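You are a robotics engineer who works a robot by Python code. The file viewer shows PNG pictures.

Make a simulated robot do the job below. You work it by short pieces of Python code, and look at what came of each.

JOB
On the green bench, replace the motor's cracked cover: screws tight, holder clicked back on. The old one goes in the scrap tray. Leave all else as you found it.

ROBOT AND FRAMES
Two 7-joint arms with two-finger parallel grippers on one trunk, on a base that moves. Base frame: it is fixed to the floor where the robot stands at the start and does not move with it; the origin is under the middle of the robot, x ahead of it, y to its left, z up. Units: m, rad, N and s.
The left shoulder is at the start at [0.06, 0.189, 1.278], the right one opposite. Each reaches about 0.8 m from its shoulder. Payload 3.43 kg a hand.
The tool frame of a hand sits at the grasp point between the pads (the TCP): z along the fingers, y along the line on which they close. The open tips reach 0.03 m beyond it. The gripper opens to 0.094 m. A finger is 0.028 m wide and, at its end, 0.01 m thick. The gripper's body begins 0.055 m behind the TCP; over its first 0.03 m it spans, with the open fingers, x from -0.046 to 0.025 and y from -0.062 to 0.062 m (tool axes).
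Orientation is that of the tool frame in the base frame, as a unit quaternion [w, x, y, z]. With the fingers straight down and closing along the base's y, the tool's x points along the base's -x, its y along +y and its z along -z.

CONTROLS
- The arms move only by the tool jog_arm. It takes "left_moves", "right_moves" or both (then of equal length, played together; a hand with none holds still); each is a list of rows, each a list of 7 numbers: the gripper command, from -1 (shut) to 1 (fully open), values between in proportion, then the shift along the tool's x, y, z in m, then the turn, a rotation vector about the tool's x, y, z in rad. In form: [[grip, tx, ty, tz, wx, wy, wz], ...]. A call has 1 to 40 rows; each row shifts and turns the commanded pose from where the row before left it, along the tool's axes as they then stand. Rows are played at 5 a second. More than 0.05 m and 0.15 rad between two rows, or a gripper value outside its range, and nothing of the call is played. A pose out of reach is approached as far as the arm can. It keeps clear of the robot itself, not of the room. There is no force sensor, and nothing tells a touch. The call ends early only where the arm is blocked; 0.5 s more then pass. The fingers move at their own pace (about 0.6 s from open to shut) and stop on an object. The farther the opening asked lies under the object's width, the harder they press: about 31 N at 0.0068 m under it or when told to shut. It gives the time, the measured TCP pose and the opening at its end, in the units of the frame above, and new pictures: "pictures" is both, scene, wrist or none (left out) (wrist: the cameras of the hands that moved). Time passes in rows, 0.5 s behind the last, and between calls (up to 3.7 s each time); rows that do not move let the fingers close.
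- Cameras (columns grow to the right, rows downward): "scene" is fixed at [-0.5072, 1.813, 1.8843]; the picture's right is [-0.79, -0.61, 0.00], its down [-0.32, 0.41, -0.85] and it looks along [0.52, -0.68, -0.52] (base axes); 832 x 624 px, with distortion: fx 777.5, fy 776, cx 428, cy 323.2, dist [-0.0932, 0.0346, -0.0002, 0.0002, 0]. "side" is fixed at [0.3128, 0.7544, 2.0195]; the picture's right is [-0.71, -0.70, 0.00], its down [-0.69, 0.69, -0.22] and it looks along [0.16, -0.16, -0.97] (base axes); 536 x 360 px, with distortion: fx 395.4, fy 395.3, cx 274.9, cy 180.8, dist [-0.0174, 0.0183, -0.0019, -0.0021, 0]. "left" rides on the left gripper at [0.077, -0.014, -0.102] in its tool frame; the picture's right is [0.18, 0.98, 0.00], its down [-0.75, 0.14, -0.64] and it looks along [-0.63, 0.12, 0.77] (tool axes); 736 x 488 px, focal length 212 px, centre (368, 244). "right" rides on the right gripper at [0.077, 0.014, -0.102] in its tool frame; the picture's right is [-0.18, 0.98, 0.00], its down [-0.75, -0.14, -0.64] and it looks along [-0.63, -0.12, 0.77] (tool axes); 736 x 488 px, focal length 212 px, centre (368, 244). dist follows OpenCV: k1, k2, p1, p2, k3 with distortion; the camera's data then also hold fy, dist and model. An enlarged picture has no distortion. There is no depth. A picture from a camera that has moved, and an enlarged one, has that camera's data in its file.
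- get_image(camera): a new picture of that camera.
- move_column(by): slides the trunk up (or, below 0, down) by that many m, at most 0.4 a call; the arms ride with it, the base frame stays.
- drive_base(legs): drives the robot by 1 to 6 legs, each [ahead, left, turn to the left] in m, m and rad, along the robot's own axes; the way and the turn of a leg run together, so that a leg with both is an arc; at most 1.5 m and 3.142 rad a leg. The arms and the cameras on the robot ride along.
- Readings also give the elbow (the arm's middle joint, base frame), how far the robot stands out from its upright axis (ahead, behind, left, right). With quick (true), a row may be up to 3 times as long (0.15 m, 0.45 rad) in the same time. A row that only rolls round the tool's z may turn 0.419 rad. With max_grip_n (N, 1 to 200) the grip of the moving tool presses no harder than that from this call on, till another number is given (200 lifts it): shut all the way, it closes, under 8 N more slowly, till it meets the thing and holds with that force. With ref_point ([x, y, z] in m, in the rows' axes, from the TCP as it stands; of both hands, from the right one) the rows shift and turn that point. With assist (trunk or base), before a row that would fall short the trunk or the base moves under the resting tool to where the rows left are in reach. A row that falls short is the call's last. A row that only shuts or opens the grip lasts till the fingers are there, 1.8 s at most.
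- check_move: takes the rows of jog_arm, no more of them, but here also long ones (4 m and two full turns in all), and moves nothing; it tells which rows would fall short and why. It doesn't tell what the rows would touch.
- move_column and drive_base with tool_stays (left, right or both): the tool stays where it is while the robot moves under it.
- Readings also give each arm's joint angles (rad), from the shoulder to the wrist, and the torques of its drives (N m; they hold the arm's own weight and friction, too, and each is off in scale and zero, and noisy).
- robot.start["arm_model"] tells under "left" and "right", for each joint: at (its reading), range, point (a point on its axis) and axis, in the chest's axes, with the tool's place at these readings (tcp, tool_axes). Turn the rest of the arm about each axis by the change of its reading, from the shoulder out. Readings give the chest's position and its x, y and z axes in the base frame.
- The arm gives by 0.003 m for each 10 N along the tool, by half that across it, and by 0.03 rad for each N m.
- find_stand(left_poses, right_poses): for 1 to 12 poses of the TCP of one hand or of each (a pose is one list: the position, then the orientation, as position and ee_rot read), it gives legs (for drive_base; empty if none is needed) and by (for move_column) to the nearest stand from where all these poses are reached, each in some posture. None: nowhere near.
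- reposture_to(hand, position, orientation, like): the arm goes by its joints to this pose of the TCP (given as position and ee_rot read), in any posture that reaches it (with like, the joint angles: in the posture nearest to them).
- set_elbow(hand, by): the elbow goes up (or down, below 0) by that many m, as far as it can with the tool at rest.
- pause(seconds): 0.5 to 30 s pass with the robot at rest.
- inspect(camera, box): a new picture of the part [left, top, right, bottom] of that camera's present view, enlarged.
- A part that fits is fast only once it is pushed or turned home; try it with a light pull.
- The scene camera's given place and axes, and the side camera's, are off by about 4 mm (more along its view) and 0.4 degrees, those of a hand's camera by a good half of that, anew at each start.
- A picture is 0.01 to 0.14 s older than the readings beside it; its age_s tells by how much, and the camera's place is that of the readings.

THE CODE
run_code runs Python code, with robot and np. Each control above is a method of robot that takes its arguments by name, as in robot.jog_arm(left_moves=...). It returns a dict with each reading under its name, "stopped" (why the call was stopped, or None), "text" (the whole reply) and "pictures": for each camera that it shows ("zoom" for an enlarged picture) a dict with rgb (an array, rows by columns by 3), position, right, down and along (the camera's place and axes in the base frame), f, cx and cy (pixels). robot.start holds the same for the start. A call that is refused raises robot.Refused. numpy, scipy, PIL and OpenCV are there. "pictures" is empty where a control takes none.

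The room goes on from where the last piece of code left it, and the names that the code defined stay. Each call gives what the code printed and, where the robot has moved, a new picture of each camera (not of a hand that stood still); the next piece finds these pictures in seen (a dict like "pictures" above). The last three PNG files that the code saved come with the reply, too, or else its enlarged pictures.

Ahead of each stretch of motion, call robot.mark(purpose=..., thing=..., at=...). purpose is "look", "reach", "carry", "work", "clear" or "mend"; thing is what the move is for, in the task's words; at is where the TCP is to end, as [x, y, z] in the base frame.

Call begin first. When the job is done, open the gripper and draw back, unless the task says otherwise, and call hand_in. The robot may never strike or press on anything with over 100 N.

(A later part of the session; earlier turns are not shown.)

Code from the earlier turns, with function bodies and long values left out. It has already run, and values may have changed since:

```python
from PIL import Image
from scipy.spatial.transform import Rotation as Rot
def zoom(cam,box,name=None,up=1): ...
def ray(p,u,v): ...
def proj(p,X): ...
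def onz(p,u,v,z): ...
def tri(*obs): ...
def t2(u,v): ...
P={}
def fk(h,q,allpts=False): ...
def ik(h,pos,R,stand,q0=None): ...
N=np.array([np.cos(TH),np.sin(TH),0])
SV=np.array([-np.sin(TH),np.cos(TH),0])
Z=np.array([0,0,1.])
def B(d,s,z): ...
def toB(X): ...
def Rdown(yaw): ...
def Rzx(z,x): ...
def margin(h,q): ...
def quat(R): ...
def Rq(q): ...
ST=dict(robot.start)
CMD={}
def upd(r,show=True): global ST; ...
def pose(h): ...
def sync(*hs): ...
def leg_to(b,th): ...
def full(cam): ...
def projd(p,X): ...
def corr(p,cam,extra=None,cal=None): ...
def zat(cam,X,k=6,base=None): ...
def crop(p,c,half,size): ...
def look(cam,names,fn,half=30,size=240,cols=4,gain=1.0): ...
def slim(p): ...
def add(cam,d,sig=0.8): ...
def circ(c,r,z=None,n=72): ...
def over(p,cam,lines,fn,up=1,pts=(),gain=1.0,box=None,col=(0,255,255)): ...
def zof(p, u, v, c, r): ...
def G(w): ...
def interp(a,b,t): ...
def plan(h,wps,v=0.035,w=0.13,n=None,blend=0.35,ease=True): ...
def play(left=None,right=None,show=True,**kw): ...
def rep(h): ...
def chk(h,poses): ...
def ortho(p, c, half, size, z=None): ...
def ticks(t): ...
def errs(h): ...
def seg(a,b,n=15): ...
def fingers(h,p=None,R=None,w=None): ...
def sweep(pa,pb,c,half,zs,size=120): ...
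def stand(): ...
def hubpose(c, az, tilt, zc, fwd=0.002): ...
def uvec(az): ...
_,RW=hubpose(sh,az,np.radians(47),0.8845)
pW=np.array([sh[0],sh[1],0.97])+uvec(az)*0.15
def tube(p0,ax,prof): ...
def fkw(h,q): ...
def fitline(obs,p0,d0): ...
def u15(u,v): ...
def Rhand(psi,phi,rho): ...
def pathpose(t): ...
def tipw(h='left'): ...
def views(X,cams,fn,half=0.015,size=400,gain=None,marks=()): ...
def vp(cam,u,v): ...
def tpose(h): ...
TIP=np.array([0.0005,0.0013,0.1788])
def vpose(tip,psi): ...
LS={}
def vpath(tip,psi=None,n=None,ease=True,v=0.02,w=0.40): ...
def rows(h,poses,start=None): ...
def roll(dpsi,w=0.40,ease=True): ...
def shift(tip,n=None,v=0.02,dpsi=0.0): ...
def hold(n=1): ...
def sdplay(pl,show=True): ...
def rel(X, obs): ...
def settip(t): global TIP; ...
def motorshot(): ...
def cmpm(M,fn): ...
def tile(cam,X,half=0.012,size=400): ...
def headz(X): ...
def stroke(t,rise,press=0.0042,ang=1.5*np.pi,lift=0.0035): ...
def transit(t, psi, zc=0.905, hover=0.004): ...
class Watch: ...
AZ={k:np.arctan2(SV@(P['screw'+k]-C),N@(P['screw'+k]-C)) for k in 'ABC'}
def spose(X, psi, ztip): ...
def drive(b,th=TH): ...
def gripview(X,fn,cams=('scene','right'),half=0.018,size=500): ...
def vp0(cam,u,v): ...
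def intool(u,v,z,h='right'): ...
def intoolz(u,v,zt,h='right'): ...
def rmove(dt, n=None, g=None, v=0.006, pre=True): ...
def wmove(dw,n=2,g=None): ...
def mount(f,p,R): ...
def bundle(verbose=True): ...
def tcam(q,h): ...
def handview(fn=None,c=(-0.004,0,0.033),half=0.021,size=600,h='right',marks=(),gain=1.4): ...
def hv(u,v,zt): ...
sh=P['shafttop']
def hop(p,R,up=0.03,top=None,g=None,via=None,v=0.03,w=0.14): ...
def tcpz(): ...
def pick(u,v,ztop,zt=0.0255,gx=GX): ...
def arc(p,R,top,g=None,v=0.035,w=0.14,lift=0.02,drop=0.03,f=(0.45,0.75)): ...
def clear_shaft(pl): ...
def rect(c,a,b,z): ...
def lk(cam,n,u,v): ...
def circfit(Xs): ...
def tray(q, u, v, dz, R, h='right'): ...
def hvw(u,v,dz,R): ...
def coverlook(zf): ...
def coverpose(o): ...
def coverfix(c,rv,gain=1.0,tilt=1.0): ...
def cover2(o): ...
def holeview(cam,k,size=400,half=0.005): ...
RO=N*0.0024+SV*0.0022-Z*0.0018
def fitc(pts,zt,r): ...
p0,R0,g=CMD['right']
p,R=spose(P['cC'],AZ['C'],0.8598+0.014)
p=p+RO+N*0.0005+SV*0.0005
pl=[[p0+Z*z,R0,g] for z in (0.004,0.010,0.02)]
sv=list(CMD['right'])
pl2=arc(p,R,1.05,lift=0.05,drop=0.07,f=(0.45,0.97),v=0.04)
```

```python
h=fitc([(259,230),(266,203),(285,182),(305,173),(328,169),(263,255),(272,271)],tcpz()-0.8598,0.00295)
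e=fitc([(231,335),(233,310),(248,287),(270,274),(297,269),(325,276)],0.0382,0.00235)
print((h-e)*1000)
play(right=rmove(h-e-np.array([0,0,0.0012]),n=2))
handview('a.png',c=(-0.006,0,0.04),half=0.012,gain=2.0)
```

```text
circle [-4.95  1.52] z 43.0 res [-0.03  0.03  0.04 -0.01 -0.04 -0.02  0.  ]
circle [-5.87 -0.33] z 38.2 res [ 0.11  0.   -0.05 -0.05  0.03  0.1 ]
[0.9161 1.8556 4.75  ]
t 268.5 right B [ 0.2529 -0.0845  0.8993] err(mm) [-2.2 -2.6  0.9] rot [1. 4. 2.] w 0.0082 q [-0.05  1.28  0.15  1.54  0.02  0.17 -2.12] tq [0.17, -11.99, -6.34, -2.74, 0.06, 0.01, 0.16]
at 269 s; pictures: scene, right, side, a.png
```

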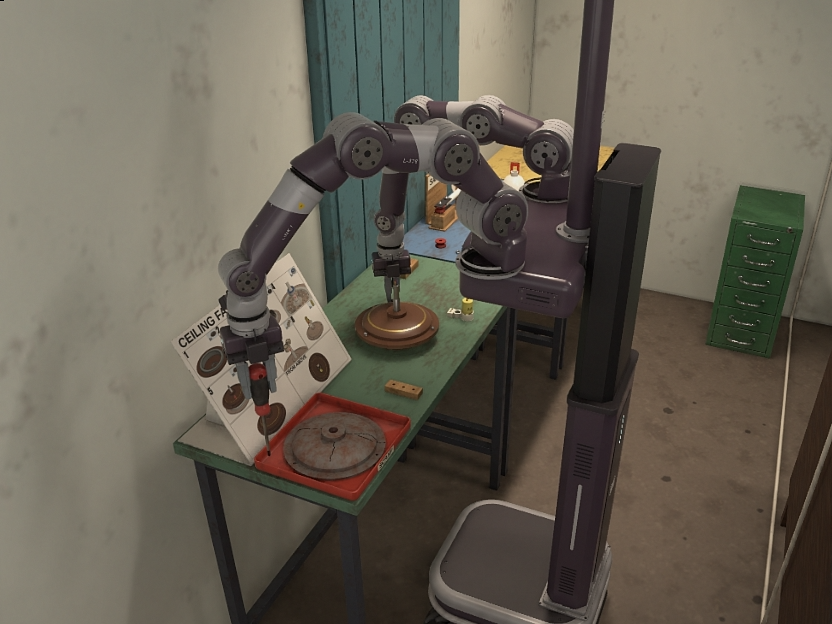

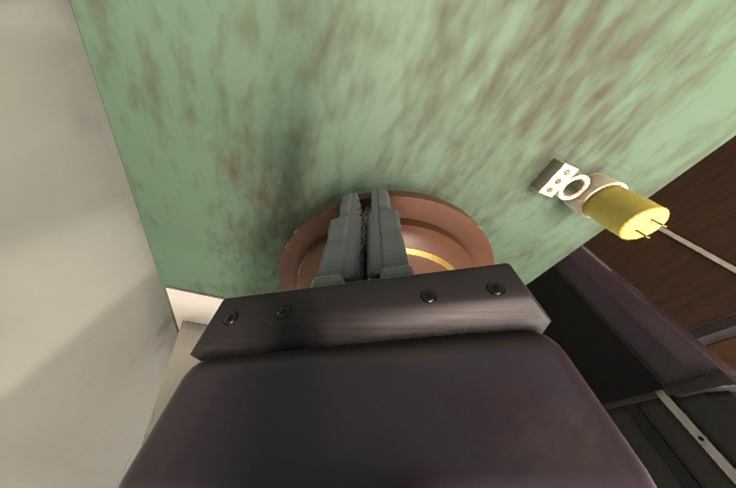

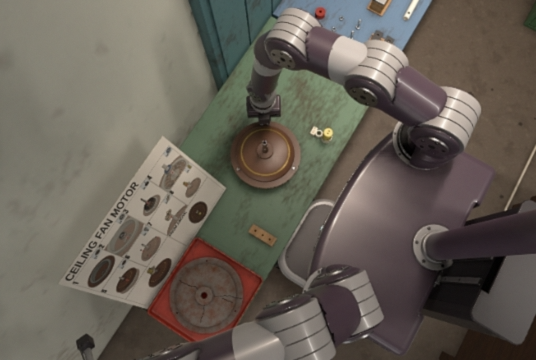

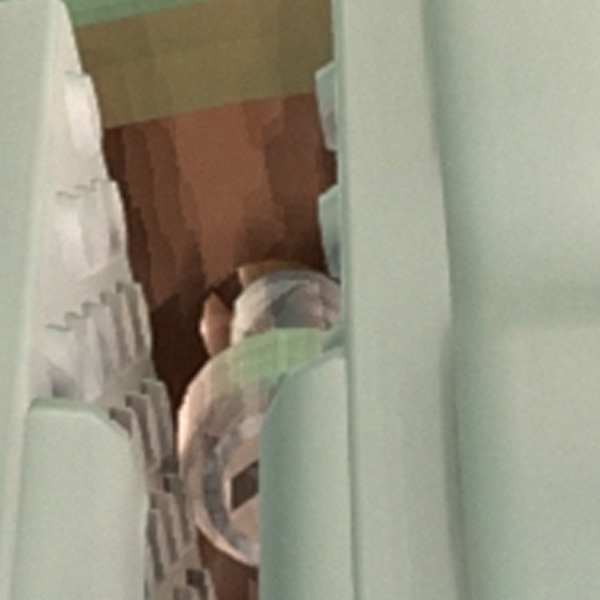

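```python
h=fitc([(199,325),(207,295),(237,267),(268,260),(300,264),(208,354)],tcpz()-0.8598,0.00295)
d=h-e;print(d*1000)
Rr=CMD['right'][1];print('thread offset in tool',Rr.T@(P['tC']-P['cC'])*1000)
play(right=rmove(np.array([d[0],d[1]+0.0002,0.0053]),n=4))
handview('a.png',c=(-0.006,0,0.04),half=0.012,gain=2.0)
```

```text
circle [-6.87 -1.26] z 39.9 res [ 0.   -0.01  0.02 -0.02  0.   -0.  ]
[-1.0003 -0.9276  1.725 ]
thread offset in tool [-0.4127  0.6583  5.0183]
t 269.6 right B [ 0.2523 -0.0826  0.893 ] err(mm) [-2.9 -1.9 -0.1] rot [ 1.  4. -0.] w 0.0083 q [-0.06  1.3   0.15  1.53  0.01  0.17 -2.11] tq [-0.02, -12.47, -6.88, -2.81, 0.01, -0.09, 0.25]
at 270 s; pictures: scene, right, side, a.png
```

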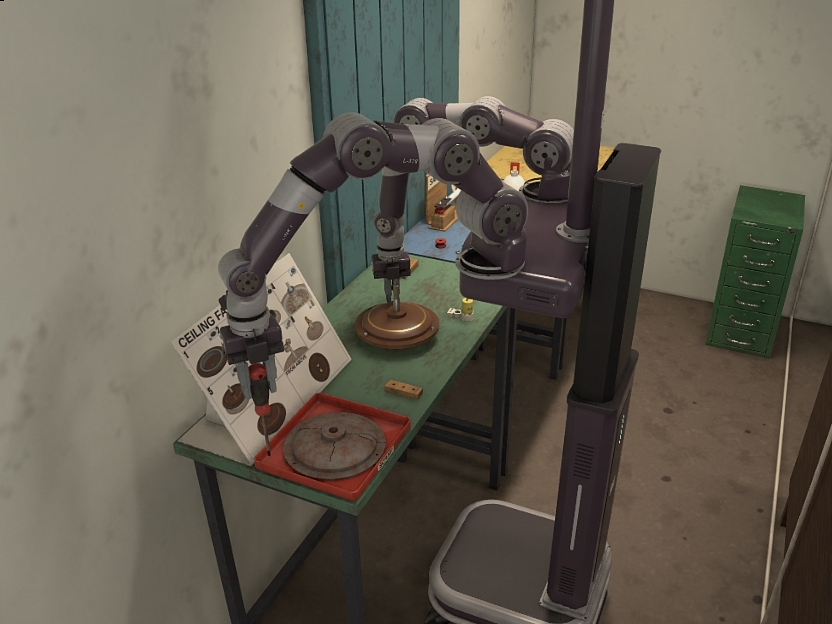

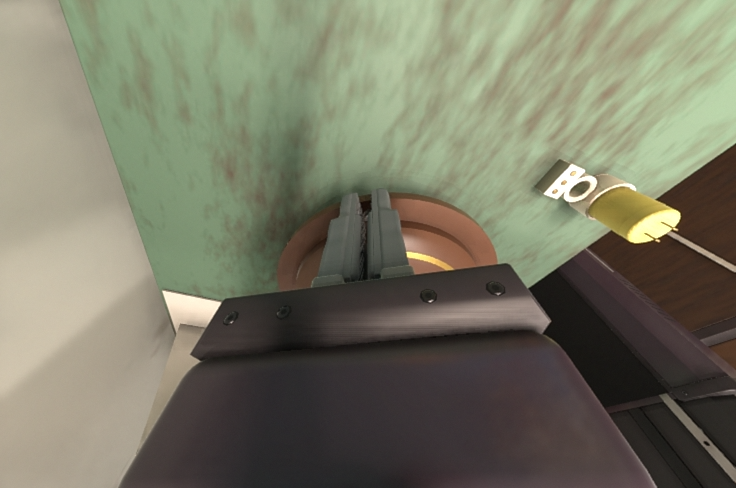

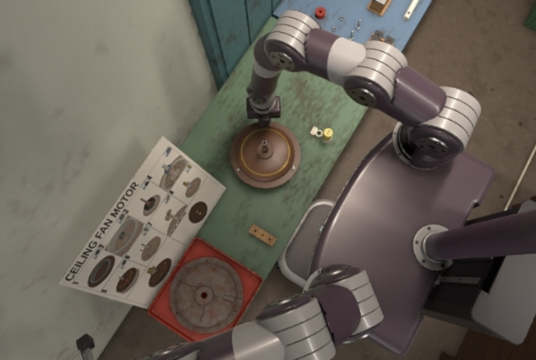

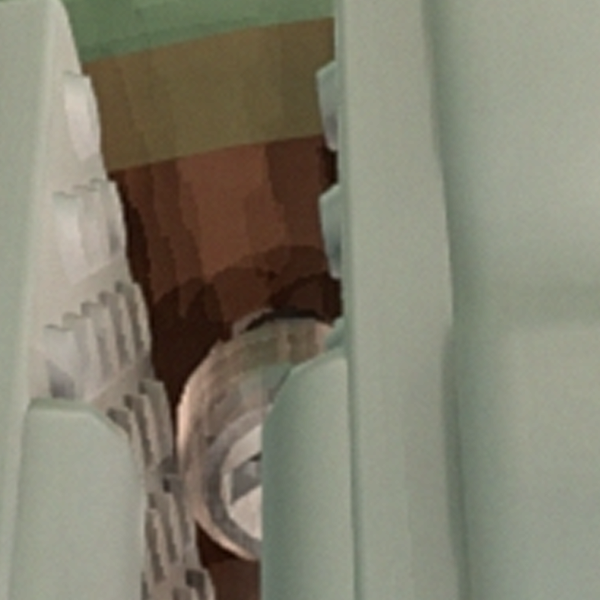

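```python
p0,R0,g=CMD['right']
robot.mark(purpose='clear',thing='screw in cover hole C',at=[float(x) for x in p0+Z*0.012])
play(right=[[p0,R0,G(0.016)],[p0+Z*0.004,R0,G(0.016)],[p0+Z*0.012,R0,G(0.016)]])
handview('b.png',c=(-0.006,0,0.04),half=0.016,gain=1.6)
print(toB(pW),RW)
```

```text
t 270.8 right B [ 0.2526 -0.0827  0.9055] err(mm) [-2.6 -2.   0.3] rot [-0.  4. -0.] w 0.0162 q [-0.06  1.25  0.16  1.56  0.01  0.17 -2.1 ] tq [-0.16, -11.44, -6.4, -2.82, 0.1, 0.08, 0.12]
[ 0.1313 -0.1315  0.97  ] [[ 0.1499  0.9755  0.1608]
 [ 0.6653 -0.2198  0.7135]
 [ 0.7314  0.     -0.682 ]]
at 271 s; pictures: scene, right, side, b.png
```

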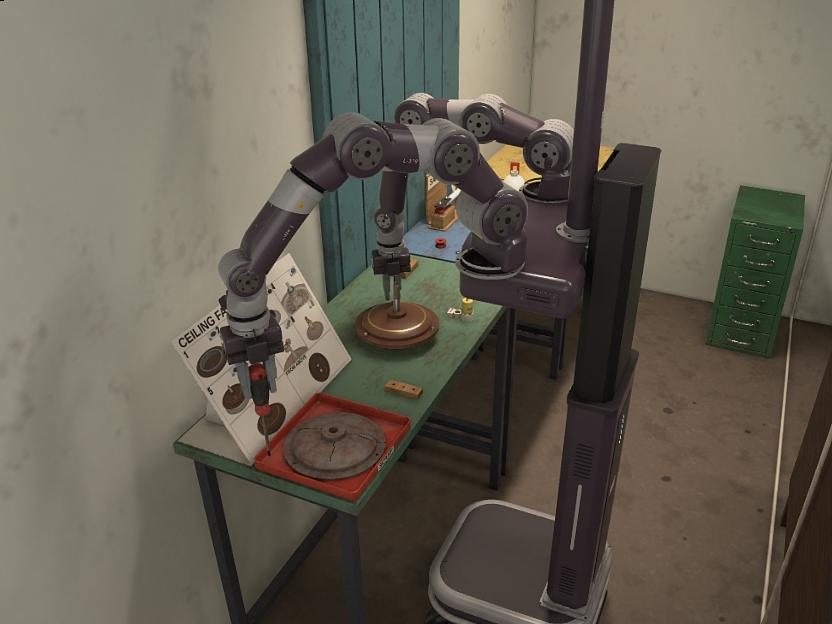

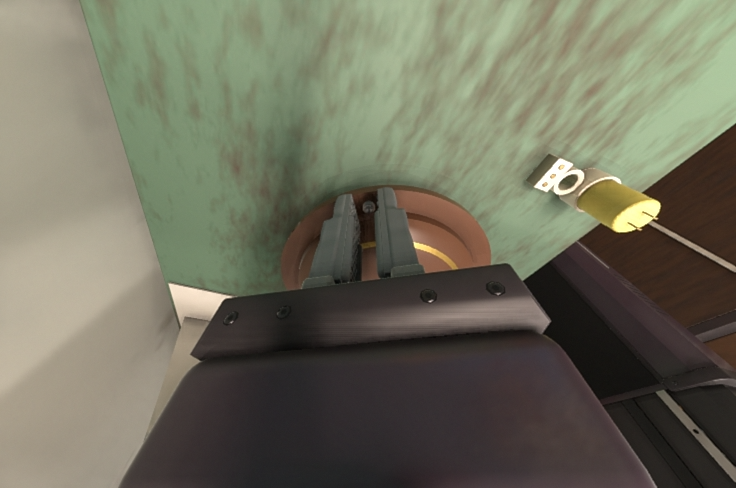

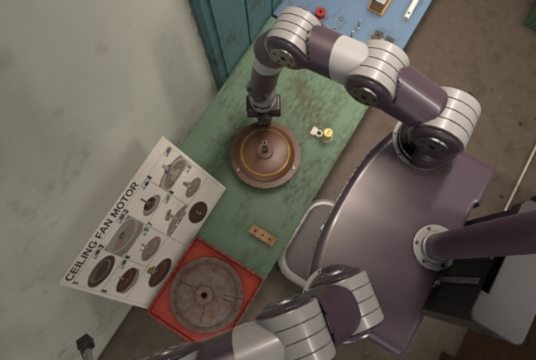

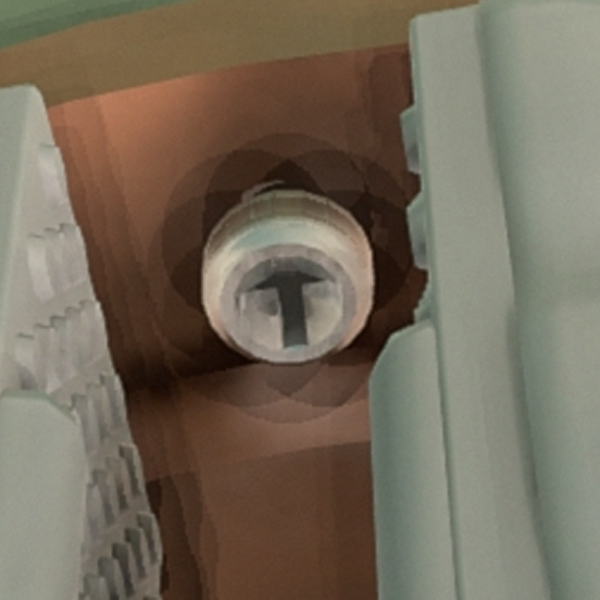

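```python
def azi(a,b,psi,zt=0.039):
    d=hv(*b,zt)-hv(*a,zt);w=Rzx(-Z,uvec(psi))@d;return np.degrees(np.arctan2(w@SV,w@N))%90
print('C',azi((290,300),(295,346),AZ['C']),azi((240,303),(340,290),AZ['C']))
print('B',azi((301,272),(302,362),AZ['B']),azi((250,318),(355,312),AZ['B']))
print('A',azi((298,292),(272,330),AZ['A']),azi((298,292),(338,320),AZ['A']))
def incam(p,R,X,h='right'):
    t=tcam({'f':212,'cx':368,'cy':244},h) if False else None
    s=1 if h=='right' else -1
    a=np.array([-0.6303,-0.1177*s,0.7675]);r_=np.array([-0.1833*s,0.983,0]);d=np.cross(a,r_);x=R.T@(X-p)-np.array([0.0767,0.0143*s,-0.102])
    return np.round([368+212*(x@r_)/(x@a),244+212*(x@d)/(x@a),np.linalg.norm(x)*1000])
for b,ps in [((0.11,-0.245,0.94),290),((0.10,-0.24,0.92),273),((0.10,-0.24,0.92),303),((0.11,-0.245,0.92),290)]:
    R=Rzx(-Z,uvec(np.radians(ps)));print(b,ps,[incam(B(*b),R,P[k]) for k in ('looseC','looseB')], incam(B(*b),R,B(0.084,-0.151,0.85)))
```

```text
C 28.198752689027714 31.035722160827504
B 83.46928035050959 86.32432502654679
A 21.910401682246032 14.03810549783789
(0.11, -0.245, 0.94) 290 [array([241., 288., 327.]), array([349., 327., 366.])] [376. 253. 260.]
(0.1, -0.24, 0.92) 273 [array([274., 318., 328.]), array([389., 337., 352.])] [393. 258. 239.]
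(0.1, -0.24, 0.92) 303 [array([183., 273., 306.]), array([306., 332., 348.])] [351. 259. 240.]
(0.11, -0.245, 0.92) 290 [array([234., 300., 316.]), array([348., 339., 356.])] [377. 265. 246.]
at 271 s; pictures: none, as the robot has not moved
```

```python
q=zoom('scene',[165,245,365,465]);Image.fromarray(np.clip(q['rgb']*1.3,0,255).astype(np.uint8)).save('a.png')
q=zoom('side',[50,125,240,325]);Image.fromarray(np.clip(q['rgb']*1.3,0,255).astype(np.uint8)).save('b.png')
q=robot.get_image(camera='left')['pictures']['left'];Image.fromarray(q['rgb']).save('c.png')
```

```text
at 271 s; pictures: a.png, b.png, c.png
```

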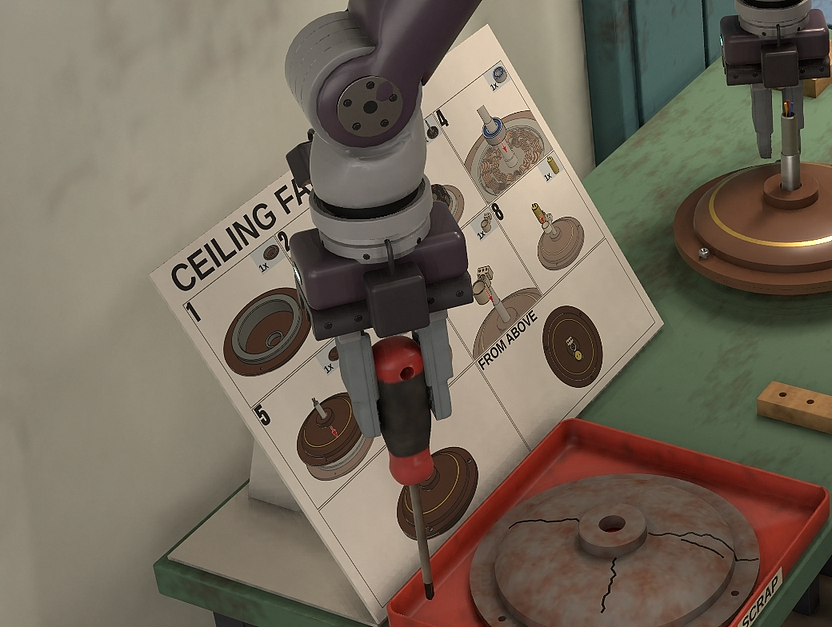

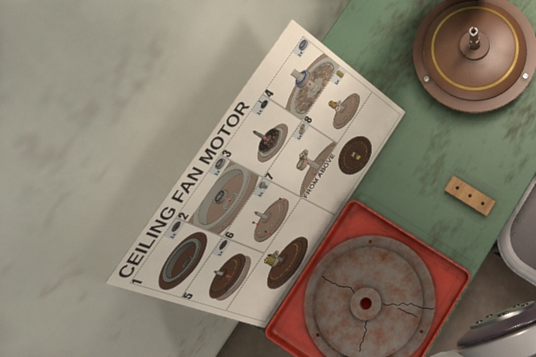

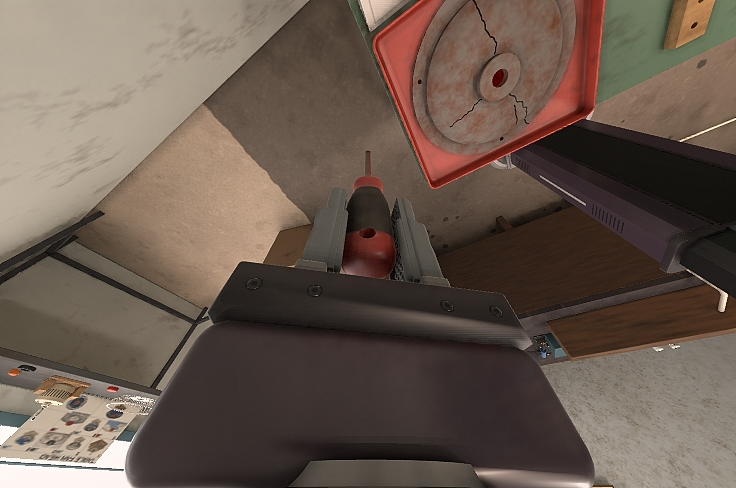

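```python
settip(TIP);x=CMD['left'][1][:,0];LS['psi']=np.arctan2(x@SV,x@N)%(2*np.pi);print(toB(LS['tip']),np.degrees(LS['psi']))
HA=B(0.2408,0.0896,0.8671)
pA,RA,_=vpose(HA+Z*0.0045,np.radians(277))
p0=CMD['left'][0]
plL=plan('left',[(np.r_[(pA+(p0-pA)*0.12)[:2],p0[2]-0.012],RA,None),(pA+Z*0.022,RA,None),(pA,RA,None)],v=0.04,blend=0.45)
for a in plL: print(toB(a[0]+a[1]@TIP))
pw=B(0.10,-0.24,0.92);p0,R0,g=CMD['right']
plR=plan('right',[(p0+Z*0.035,None,None),(np.r_[(p0+(pw-p0)*0.55)[:2],0.965],None,G(0.05)),(pw,None,G(0.084))],v=0.025,blend=0.45)
print(len(plL),len(plR))
for a in plR: print(toB(a[0]))
chk('left',plL);chk('right',plR)
```

```text
[0.1502 0.6341 0.9308] 319.65073220022333
[0.1522 0.6217 0.9305]
[0.1566 0.5954 0.9298]
[0.1629 0.5578 0.9289]
[0.1691 0.5202 0.9279]
[0.1754 0.4827 0.927 ]
[0.1816 0.4451 0.9261]
[0.1879 0.4075 0.9251]
[0.1941 0.3699 0.9242]
[0.2004 0.3324 0.9231]
[0.2066 0.2948 0.9219]
[0.2129 0.2573 0.9204]
[0.2191 0.2197 0.9185]
[0.2254 0.1822 0.9159]
[0.2316 0.1449 0.9118]
[0.2376 0.109  0.9007]
[0.2408 0.0896 0.8842]
[0.2408 0.0896 0.8716]
17 13
[ 0.2552 -0.0807  0.9129]
[ 0.2543 -0.0816  0.929 ]
[ 0.241  -0.0952  0.9418]
[ 0.2254 -0.1113  0.9486]
[ 0.2094 -0.1276  0.9535]
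[ 0.1933 -0.1442  0.957 ]
[ 0.177  -0.1609  0.9576]
[ 0.1609 -0.1775  0.955 ]
[ 0.1452 -0.1936  0.9487]
[ 0.1302 -0.209   0.9395]
[ 0.1153 -0.2243  0.9299]
[ 0.1049 -0.235   0.9232]
[ 0.1  -0.24  0.92]
every row is in reach
every row is in reach
at 271 s; pictures: scene, side
```

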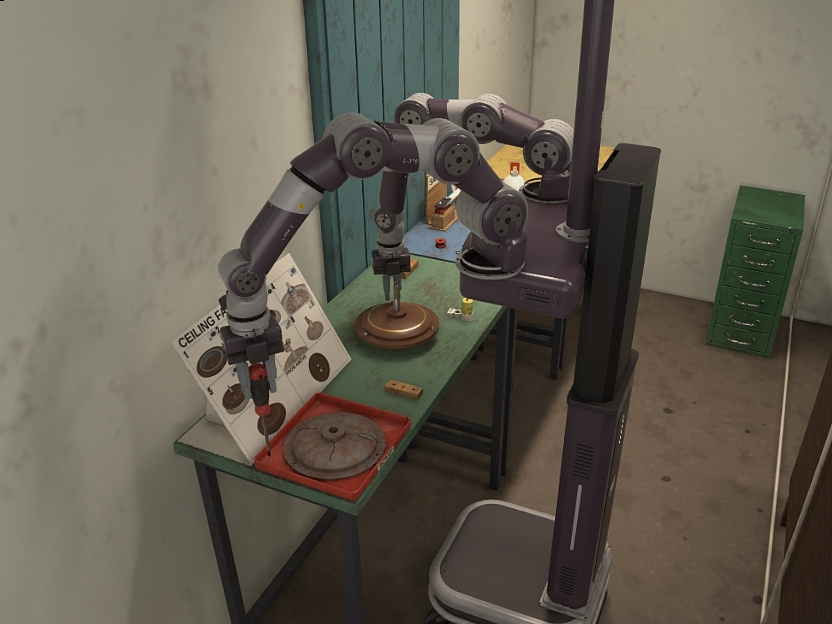

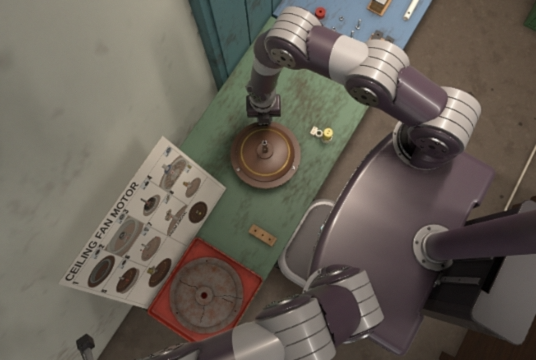

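```python
plL=plL[:-2]+[[pA+Z*0.016-SV*(-0.003)-N*0.0005,RA,-1.0],[pA+Z*0.007,RA,-1.0],[pA+Z*0.002,RA,-1.0],[pA,RA,-1.0]]
robot.mark(purpose='carry',thing='screwdriver to screw A',at=[float(x) for x in pA])
play(left=plL,right=plR)
LS['tip']=HA+Z*0.0045;LS['psi']=np.radians(277)
views(HA,['scene','left'],'a.png',size=500,half=0.012)
```

```text
t 275.7 left B [0.2385 0.0885 1.0506] err(mm) [-2.6 -0.8  0.8] rot [-0.  3. -6.] w 0.0334 q [-0.45  0.63  0.66  1.34  0.    0.52  2.13] tq [0.53, -10.84, -13.81, -2.84, 0.06, -0.05, -0.04]
t 275.7 right B [ 0.0988 -0.2428  0.921 ] err(mm) [-1.2 -2.8  1. ] rot [4. 5. 2.] w 0.084 q [ 0.51  1.12  0.28  1.99 -0.01 -0.24 -2.66] tq [-0.08, -9.97, -4.62, -0.6, 0.03, 0.06, 0.14]
at 276 s; pictures: scene, right, left, side, a.png
```

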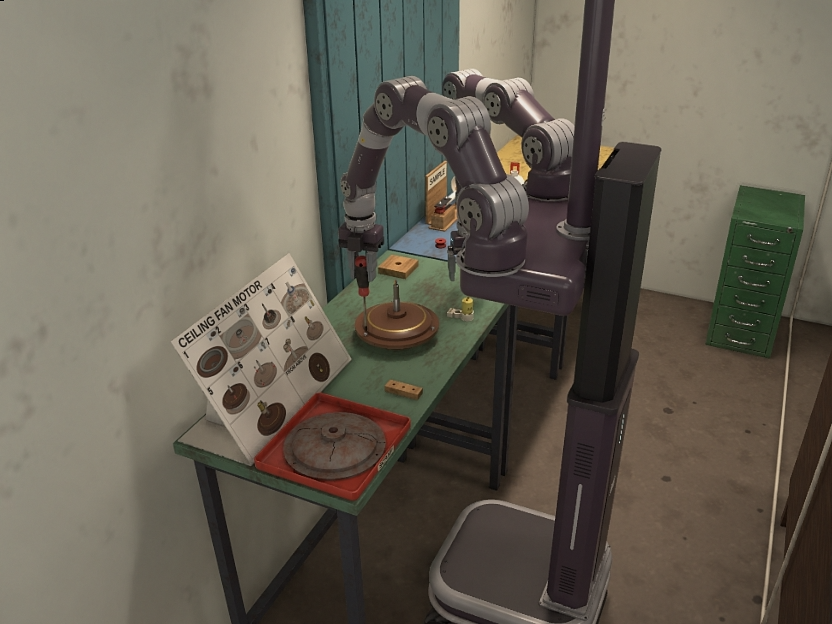

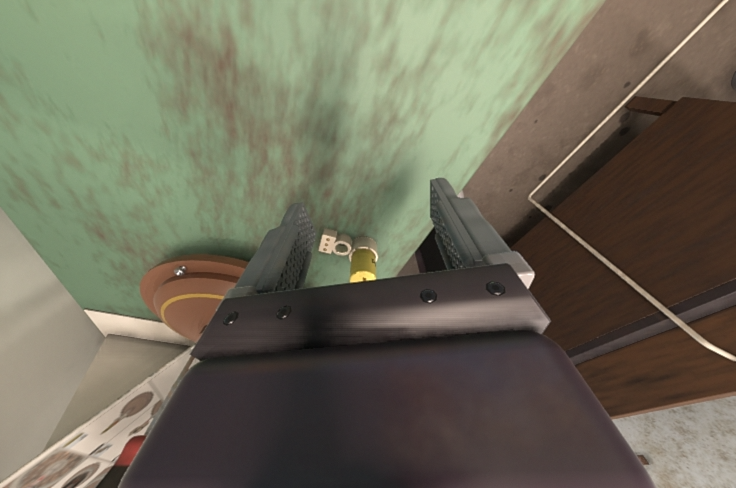

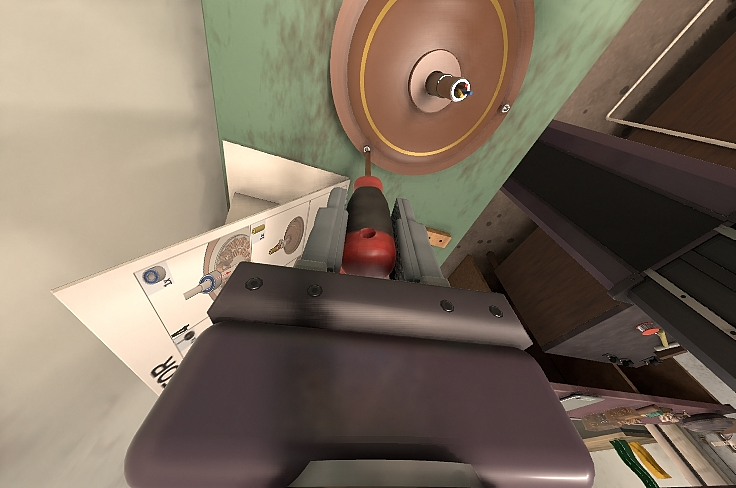

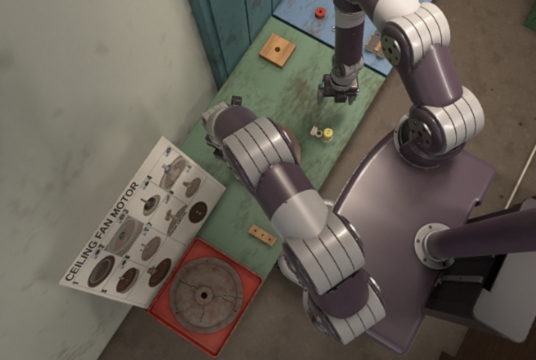

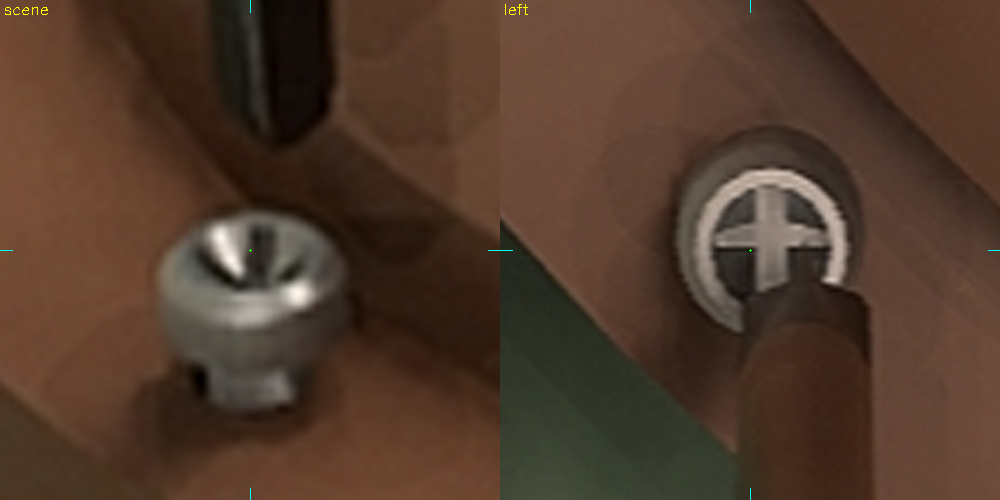

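```python
dA=rel(HA,{'scene':((275,150),(252,250),0.0),'left':((808,297),(771,243),0.003)})
```

```text
tip - target (mm) [-1.55 -0.47  5.78] res px [ 4.5  0.1 -4.4  0.8]
at 276 s; pictures: none, as the robot has not moved
```

```python
WA=Watch('scene',P['screwA'])
TA=LS['tip']-dA   # commanded tip place that puts the apex at the centre of the head's top
print(toB(TA))
robot.mark(purpose='work',thing='tighten screw A',at=[float(x) for x in vpose(TA-Z*0.004,LS['psi'])[0]])
sdplay(shift(TA+Z*0.003,n=1)+shift(TA-Z*0.0042,n=3))
views(HA,['scene','left'],'a.png',size=500,half=0.012)
import inspect as I
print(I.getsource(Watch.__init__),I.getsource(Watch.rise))
```

```text
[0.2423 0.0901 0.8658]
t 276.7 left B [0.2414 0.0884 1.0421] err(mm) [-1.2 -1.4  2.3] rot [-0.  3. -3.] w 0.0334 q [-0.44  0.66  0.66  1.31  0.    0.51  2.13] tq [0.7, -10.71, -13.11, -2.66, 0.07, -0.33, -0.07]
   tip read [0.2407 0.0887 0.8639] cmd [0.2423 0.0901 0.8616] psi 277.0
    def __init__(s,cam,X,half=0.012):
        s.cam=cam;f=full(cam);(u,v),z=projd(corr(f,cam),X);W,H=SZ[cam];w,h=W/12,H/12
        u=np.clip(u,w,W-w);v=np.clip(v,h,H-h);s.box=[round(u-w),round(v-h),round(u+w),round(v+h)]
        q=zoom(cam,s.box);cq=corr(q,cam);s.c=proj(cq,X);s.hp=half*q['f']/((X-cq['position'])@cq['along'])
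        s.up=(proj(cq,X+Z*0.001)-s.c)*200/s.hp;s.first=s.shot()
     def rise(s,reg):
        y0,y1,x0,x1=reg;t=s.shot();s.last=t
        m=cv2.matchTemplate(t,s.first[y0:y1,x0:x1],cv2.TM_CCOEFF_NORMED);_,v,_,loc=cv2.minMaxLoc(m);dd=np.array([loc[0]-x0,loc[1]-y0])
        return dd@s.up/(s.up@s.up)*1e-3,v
at 277 s; pictures: scene, left, side, a.png
```

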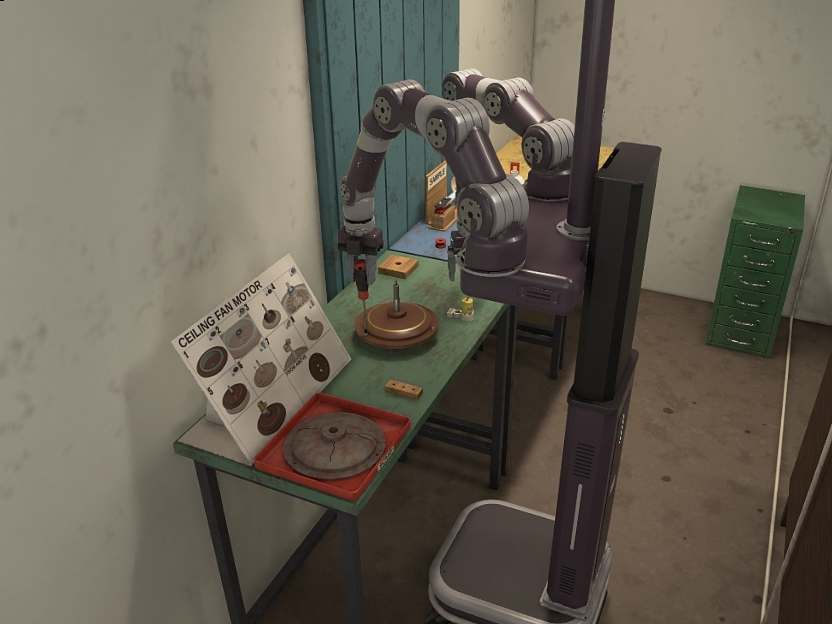

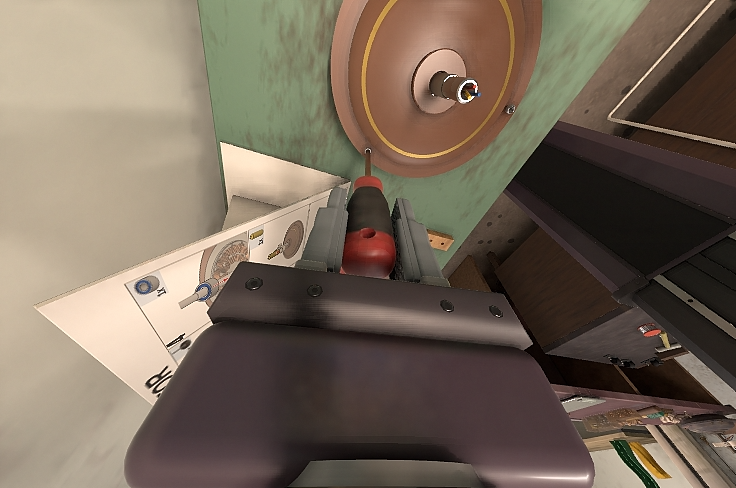

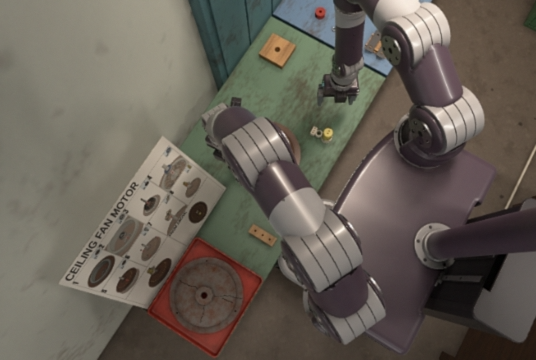

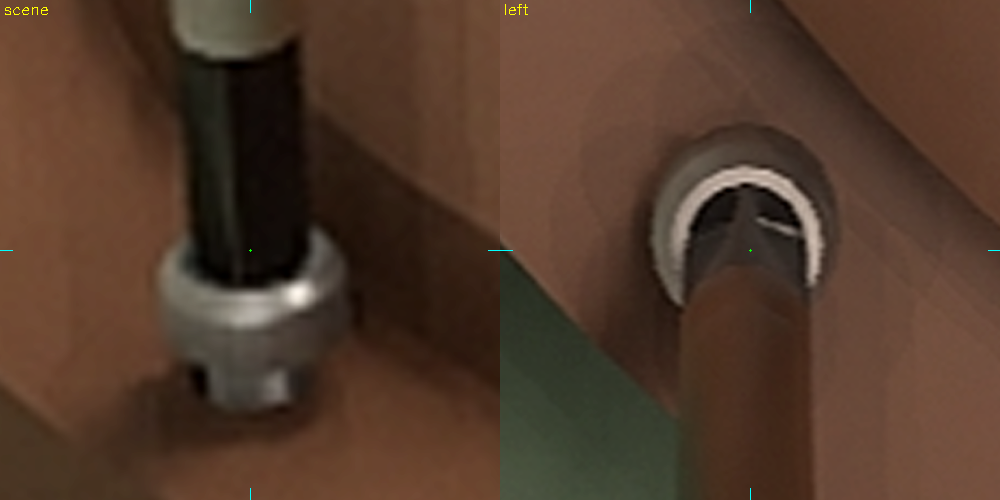

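```python
sdplay(roll(-1.5*np.pi))
views(HA,['scene','left'],'a.png',size=500,half=0.012)
print(WA.rise((175,235,125,275)))
Image.fromarray(np.hstack([WA.first,WA.last])).save('b.png')
```

```text
t 279.8 left B [0.2403 0.0881 1.0416] err(mm) [-2.3 -2.2  1.8] rot [ 8. -1. -5.] w 0.0334 q [-0.45  0.67  0.64  1.33 -0.02  0.5  -2.56] tq [-0.03, -10.67, -14.82, -3.64, 0.11, -0.34, 0.0]
   tip read [0.2405 0.0893 0.8634] cmd [0.2423 0.0901 0.8616] psi 7.0
(np.float64(-0.00063620541163554), 0.9754033088684082)
at 280 s; pictures: scene, left, side, a.png, b.png
```

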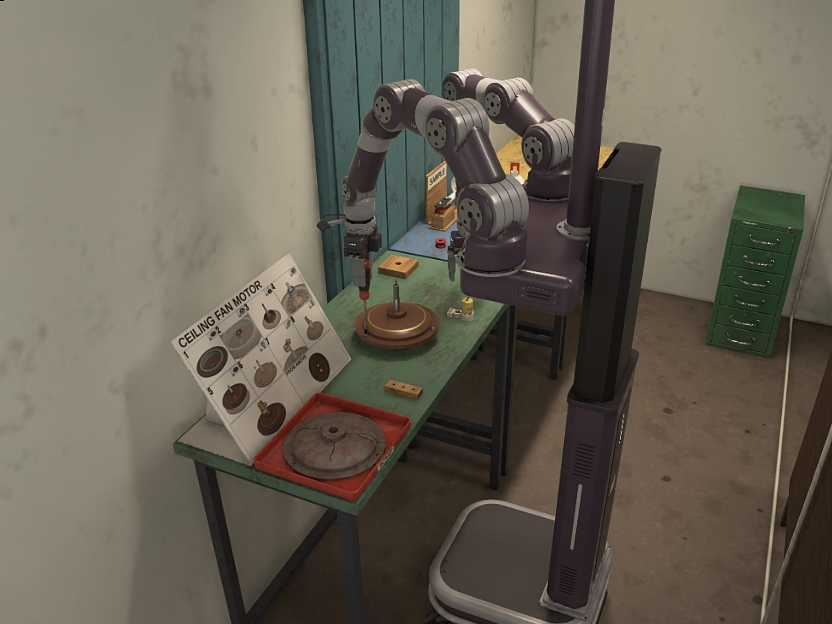

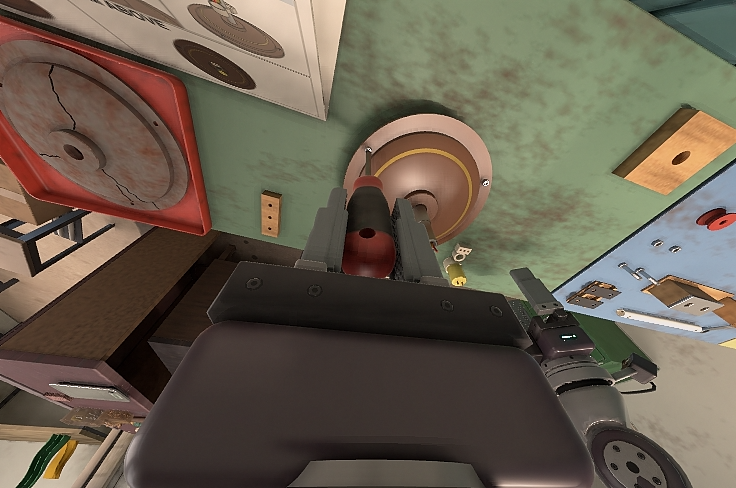

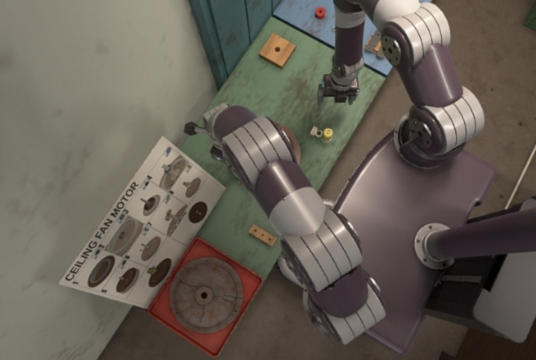

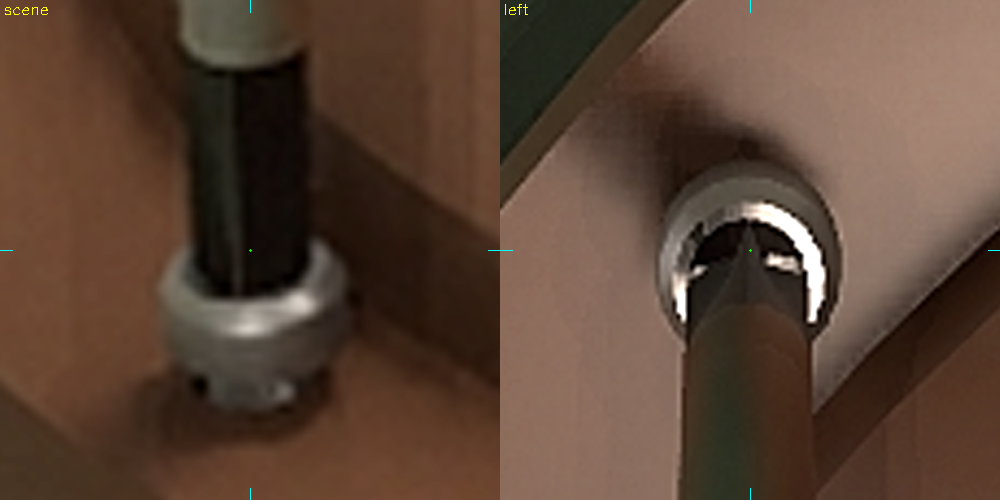

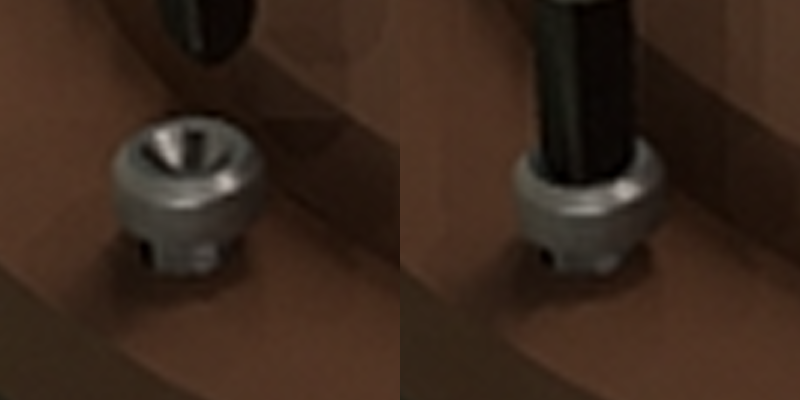

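```python
def tstroke(T,drop,ang=1.5*np.pi,press=0.0043,lift=0.003,back=1.5*np.pi):
    pl=shift(T+Z*(lift-drop),n=2)+roll(back)+shift(T-Z*(drop+press),n=2)+roll(-ang)
    sdplay(pl)
REG=(178,222,120,270)
drop=0.00064
for i in range(3):
    tstroke(TA,drop)
    r,v=WA.rise(REG);print('rise',r,v)
    if abs(-r-drop-0.000575)>0.0003 or v<0.8: break
    drop=-r
views(HA,['scene','left'],'a.png',size=500,half=0.012)
```

```text
t 286.4 left B [0.2416 0.0889 1.0412] err(mm) [-1.1 -1.4  2.1] rot [ 4.  3. -0.] w 0.0334 q [-0.44  0.68  0.62  1.34 -0.    0.5  -2.57] tq [-0.29, -10.91, -14.3, -3.33, 0.14, -0.57, -0.04]
   tip read [0.241  0.0894 0.863 ] cmd [0.2423 0.0901 0.8609] psi 7.0
rise -0.0012017213330893532 0.9786248803138733
t 293.2 left B [0.2416 0.0903 1.0397] err(mm) [-1.1 -0.   1.2] rot [ 2.  2. -3.] w 0.0334 q [-0.44  0.68  0.61  1.35 -0.    0.49 -2.58] tq [-0.28, -11.17, -13.79, -3.01, 0.1, -0.45, 0.0]
   tip read [0.241  0.0904 0.8615] cmd [0.2423 0.0901 0.8603] psi 7.0
rise -0.0018379267447248932 0.9721211194992065
t 299.5 left B [0.241  0.0889 1.0387] err(mm) [-1.6 -1.4  0.8] rot [ 4. -1. -0.] w 0.0333 q [-0.44  0.69  0.6   1.36 -0.01  0.48 -2.57] tq [0.27, -10.96, -14.57, -3.32, 0.25, -0.26, -0.07]
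   tip read [0.2411 0.0893 0.8605] cmd [0.2423 0.0901 0.8597] psi 7.0
rise -0.0024034426661787064 0.9759329557418823
at 300 s; pictures: scene, side, a.png
```

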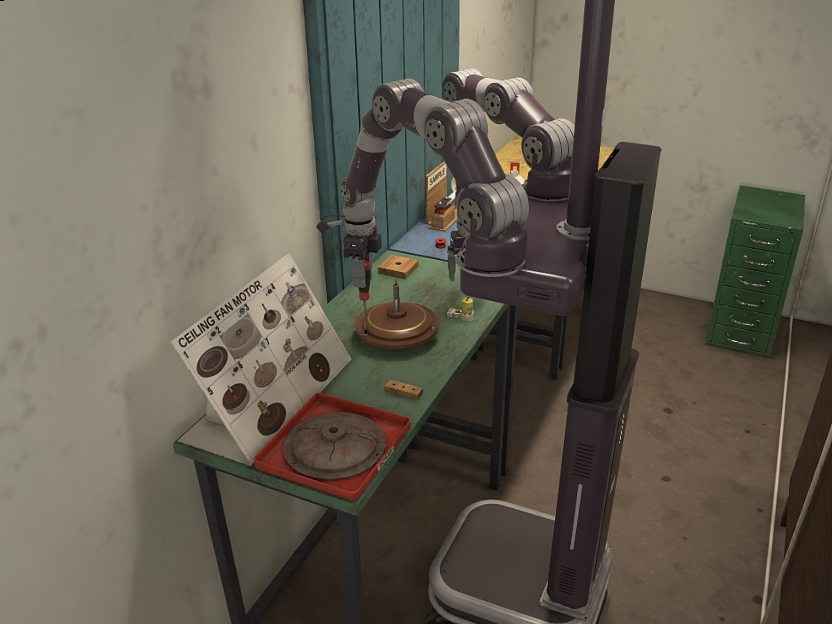

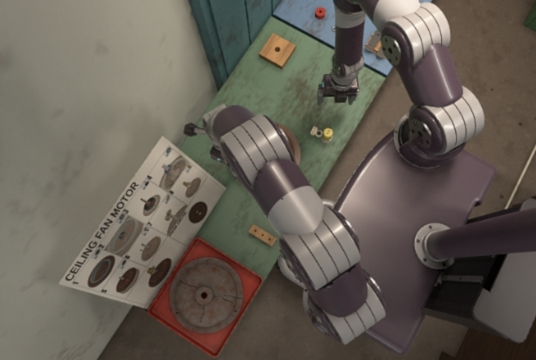

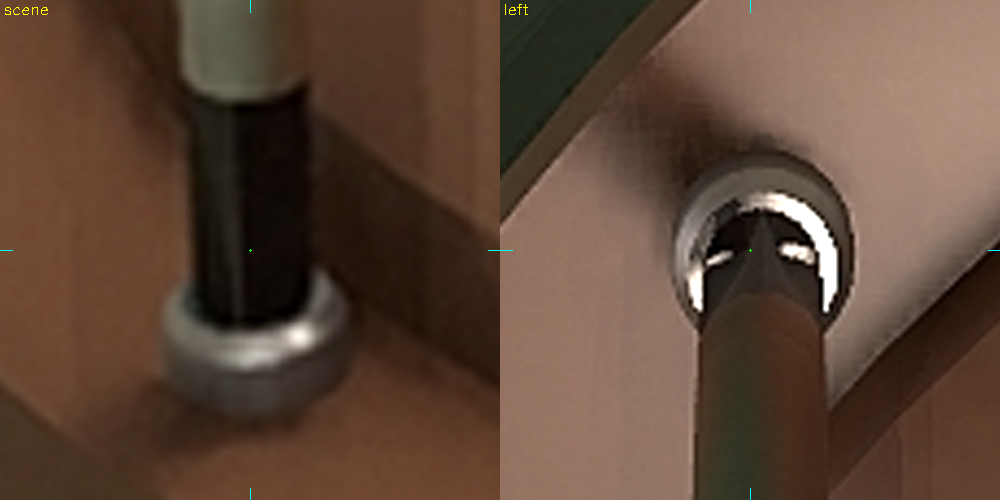

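```python
tstroke(TA,drop,ang=np.pi,press=0.0046)
print('rise',WA.rise(REG))
def tq(): return ST['left_joint torques'][6]
for i in range(2):
    if abs(tq()+0.04)>0.2: break
    sdplay(roll(-np.pi/4));print('rise',WA.rise(REG))
views(HA,['scene','left'],'a.png',size=500,half=0.012)
```

```text
t 305.5 left B [0.2409 0.0889 1.0384] err(mm) [-1.2 -1.5  1.4] rot [ 2.  3. -6.] w 0.0333 q [-0.44  0.7   0.6   1.36 -0.    0.49 -1.01] tq [0.28, -10.76, -14.42, -3.34, 0.11, -0.43, 0.0]
   tip read [0.2407 0.0891 0.8602] cmd [0.2423 0.0901 0.8588] psi 97.0
rise (np.float64(-0.002764685331553296), 0.9673716425895691)
t 306.4 left B [0.2409 0.0884 1.0382] err(mm) [-1.5 -2.1  1.2] rot [ 7. -0. -1.] w 0.0333 q [-0.45  0.69  0.6   1.36 -0.01  0.49 -1.78] tq [-0.01, -10.6, -14.81, -3.6, 0.11, -0.43, -0.05]
   tip read [0.2412 0.0893 0.86  ] cmd [0.2423 0.0901 0.8588] psi 52.0
rise (np.float64(-0.002835374821735023), 0.9635218977928162)
t 307.2 left B [0.2405 0.0896 1.0389] err(mm) [-2.1 -0.7  1.9] rot [-1.  6. -7.] w 0.0333 q [-0.44  0.7   0.59  1.36  0.    0.49 -2.59] tq [0.24, -11.33, -14.43, -3.18, 0.16, -0.6, 0.01]
   tip read [0.2391 0.0894 0.8607] cmd [0.2423 0.0901 0.8588] psi 7.0
rise (np.float64(-0.0029767538020984757), 0.954896867275238)
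at 307 s; pictures: scene, side, a.png
```

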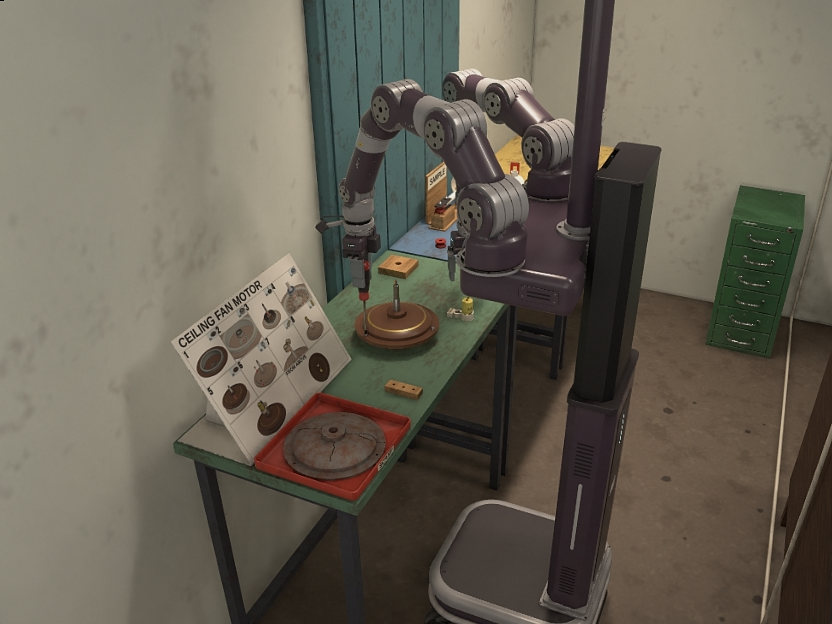

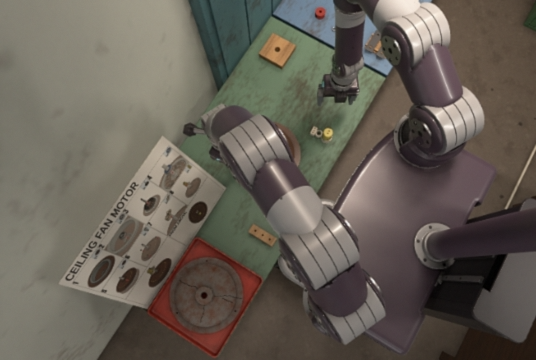

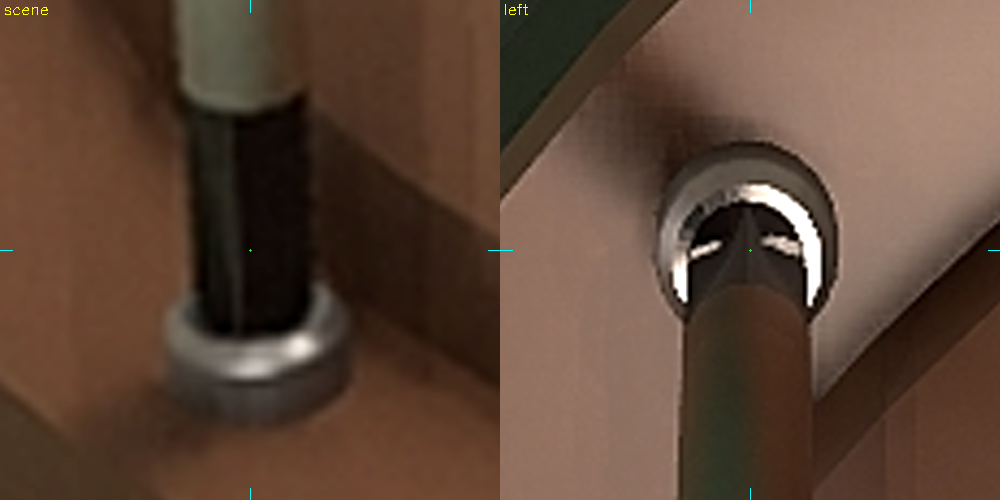

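```python
drop=0.003
def rz():
    p,R=pose('left');return Rot.from_matrix(R@CMD['left'][1].T).as_rotvec()[2]
tstroke(TA,drop,ang=0.4,press=0.0046)
print('rise',WA.rise(REG),tq(),rz())
for i in range(5):
    if abs(tq()+0.03)>0.17: break
    sdplay(roll(-0.4),show=False);print('psi',round(np.degrees(LS['psi'])),'rise',WA.rise(REG),'tq',ST['left_joint torques'],round(rz(),4),ST['left_width'])
views(HA,['scene','left'],'a.png',size=500,half=0.012)
```

```text
t 311.3 left B [0.2403 0.0886 1.04  ] err(mm) [-2.1 -1.1  3.6] rot [ 3. -3.  0.] w 0.0334 q [-0.45  0.7   0.59  1.37 -0.01  0.48  1.74] tq [0.05, -9.57, -12.9, -2.83, 0.02, -0.08, -0.01]
   tip read [0.2409 0.0893 0.8618] cmd [0.2423 0.0901 0.8582] psi 254.1
rise (np.float64(-0.003047443292280202), 0.9509779810905457) -0.01 0.00044421684709262656
psi 231 rise (np.float64(-0.003047443292280202), 0.9560459852218628) tq [0.52, -10.2, -13.18, -2.86, 0.16, -0.37, -0.12] -0.0079 0.0334
psi 208 rise (np.float64(-0.003118132782461929), 0.9652127623558044) tq [0.23, -10.25, -13.51, -3.03, 0.05, -0.59, -0.02] -0.0076 0.0333
psi 185 rise (np.float64(-0.003122030389694907), 0.9625035524368286) tq [0.35, -10.19, -13.04, -3.02, 0.05, -0.66, -0.07] -0.0076 0.0333
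psi 162 rise (np.float64(-0.003188822272643656), 0.9581860899925232) tq [0.93, -11.0, -13.85, -3.08, 0.14, -0.4, -0.33] -0.0011 0.0333
at 314 s; pictures: scene, left, side, a.png
```

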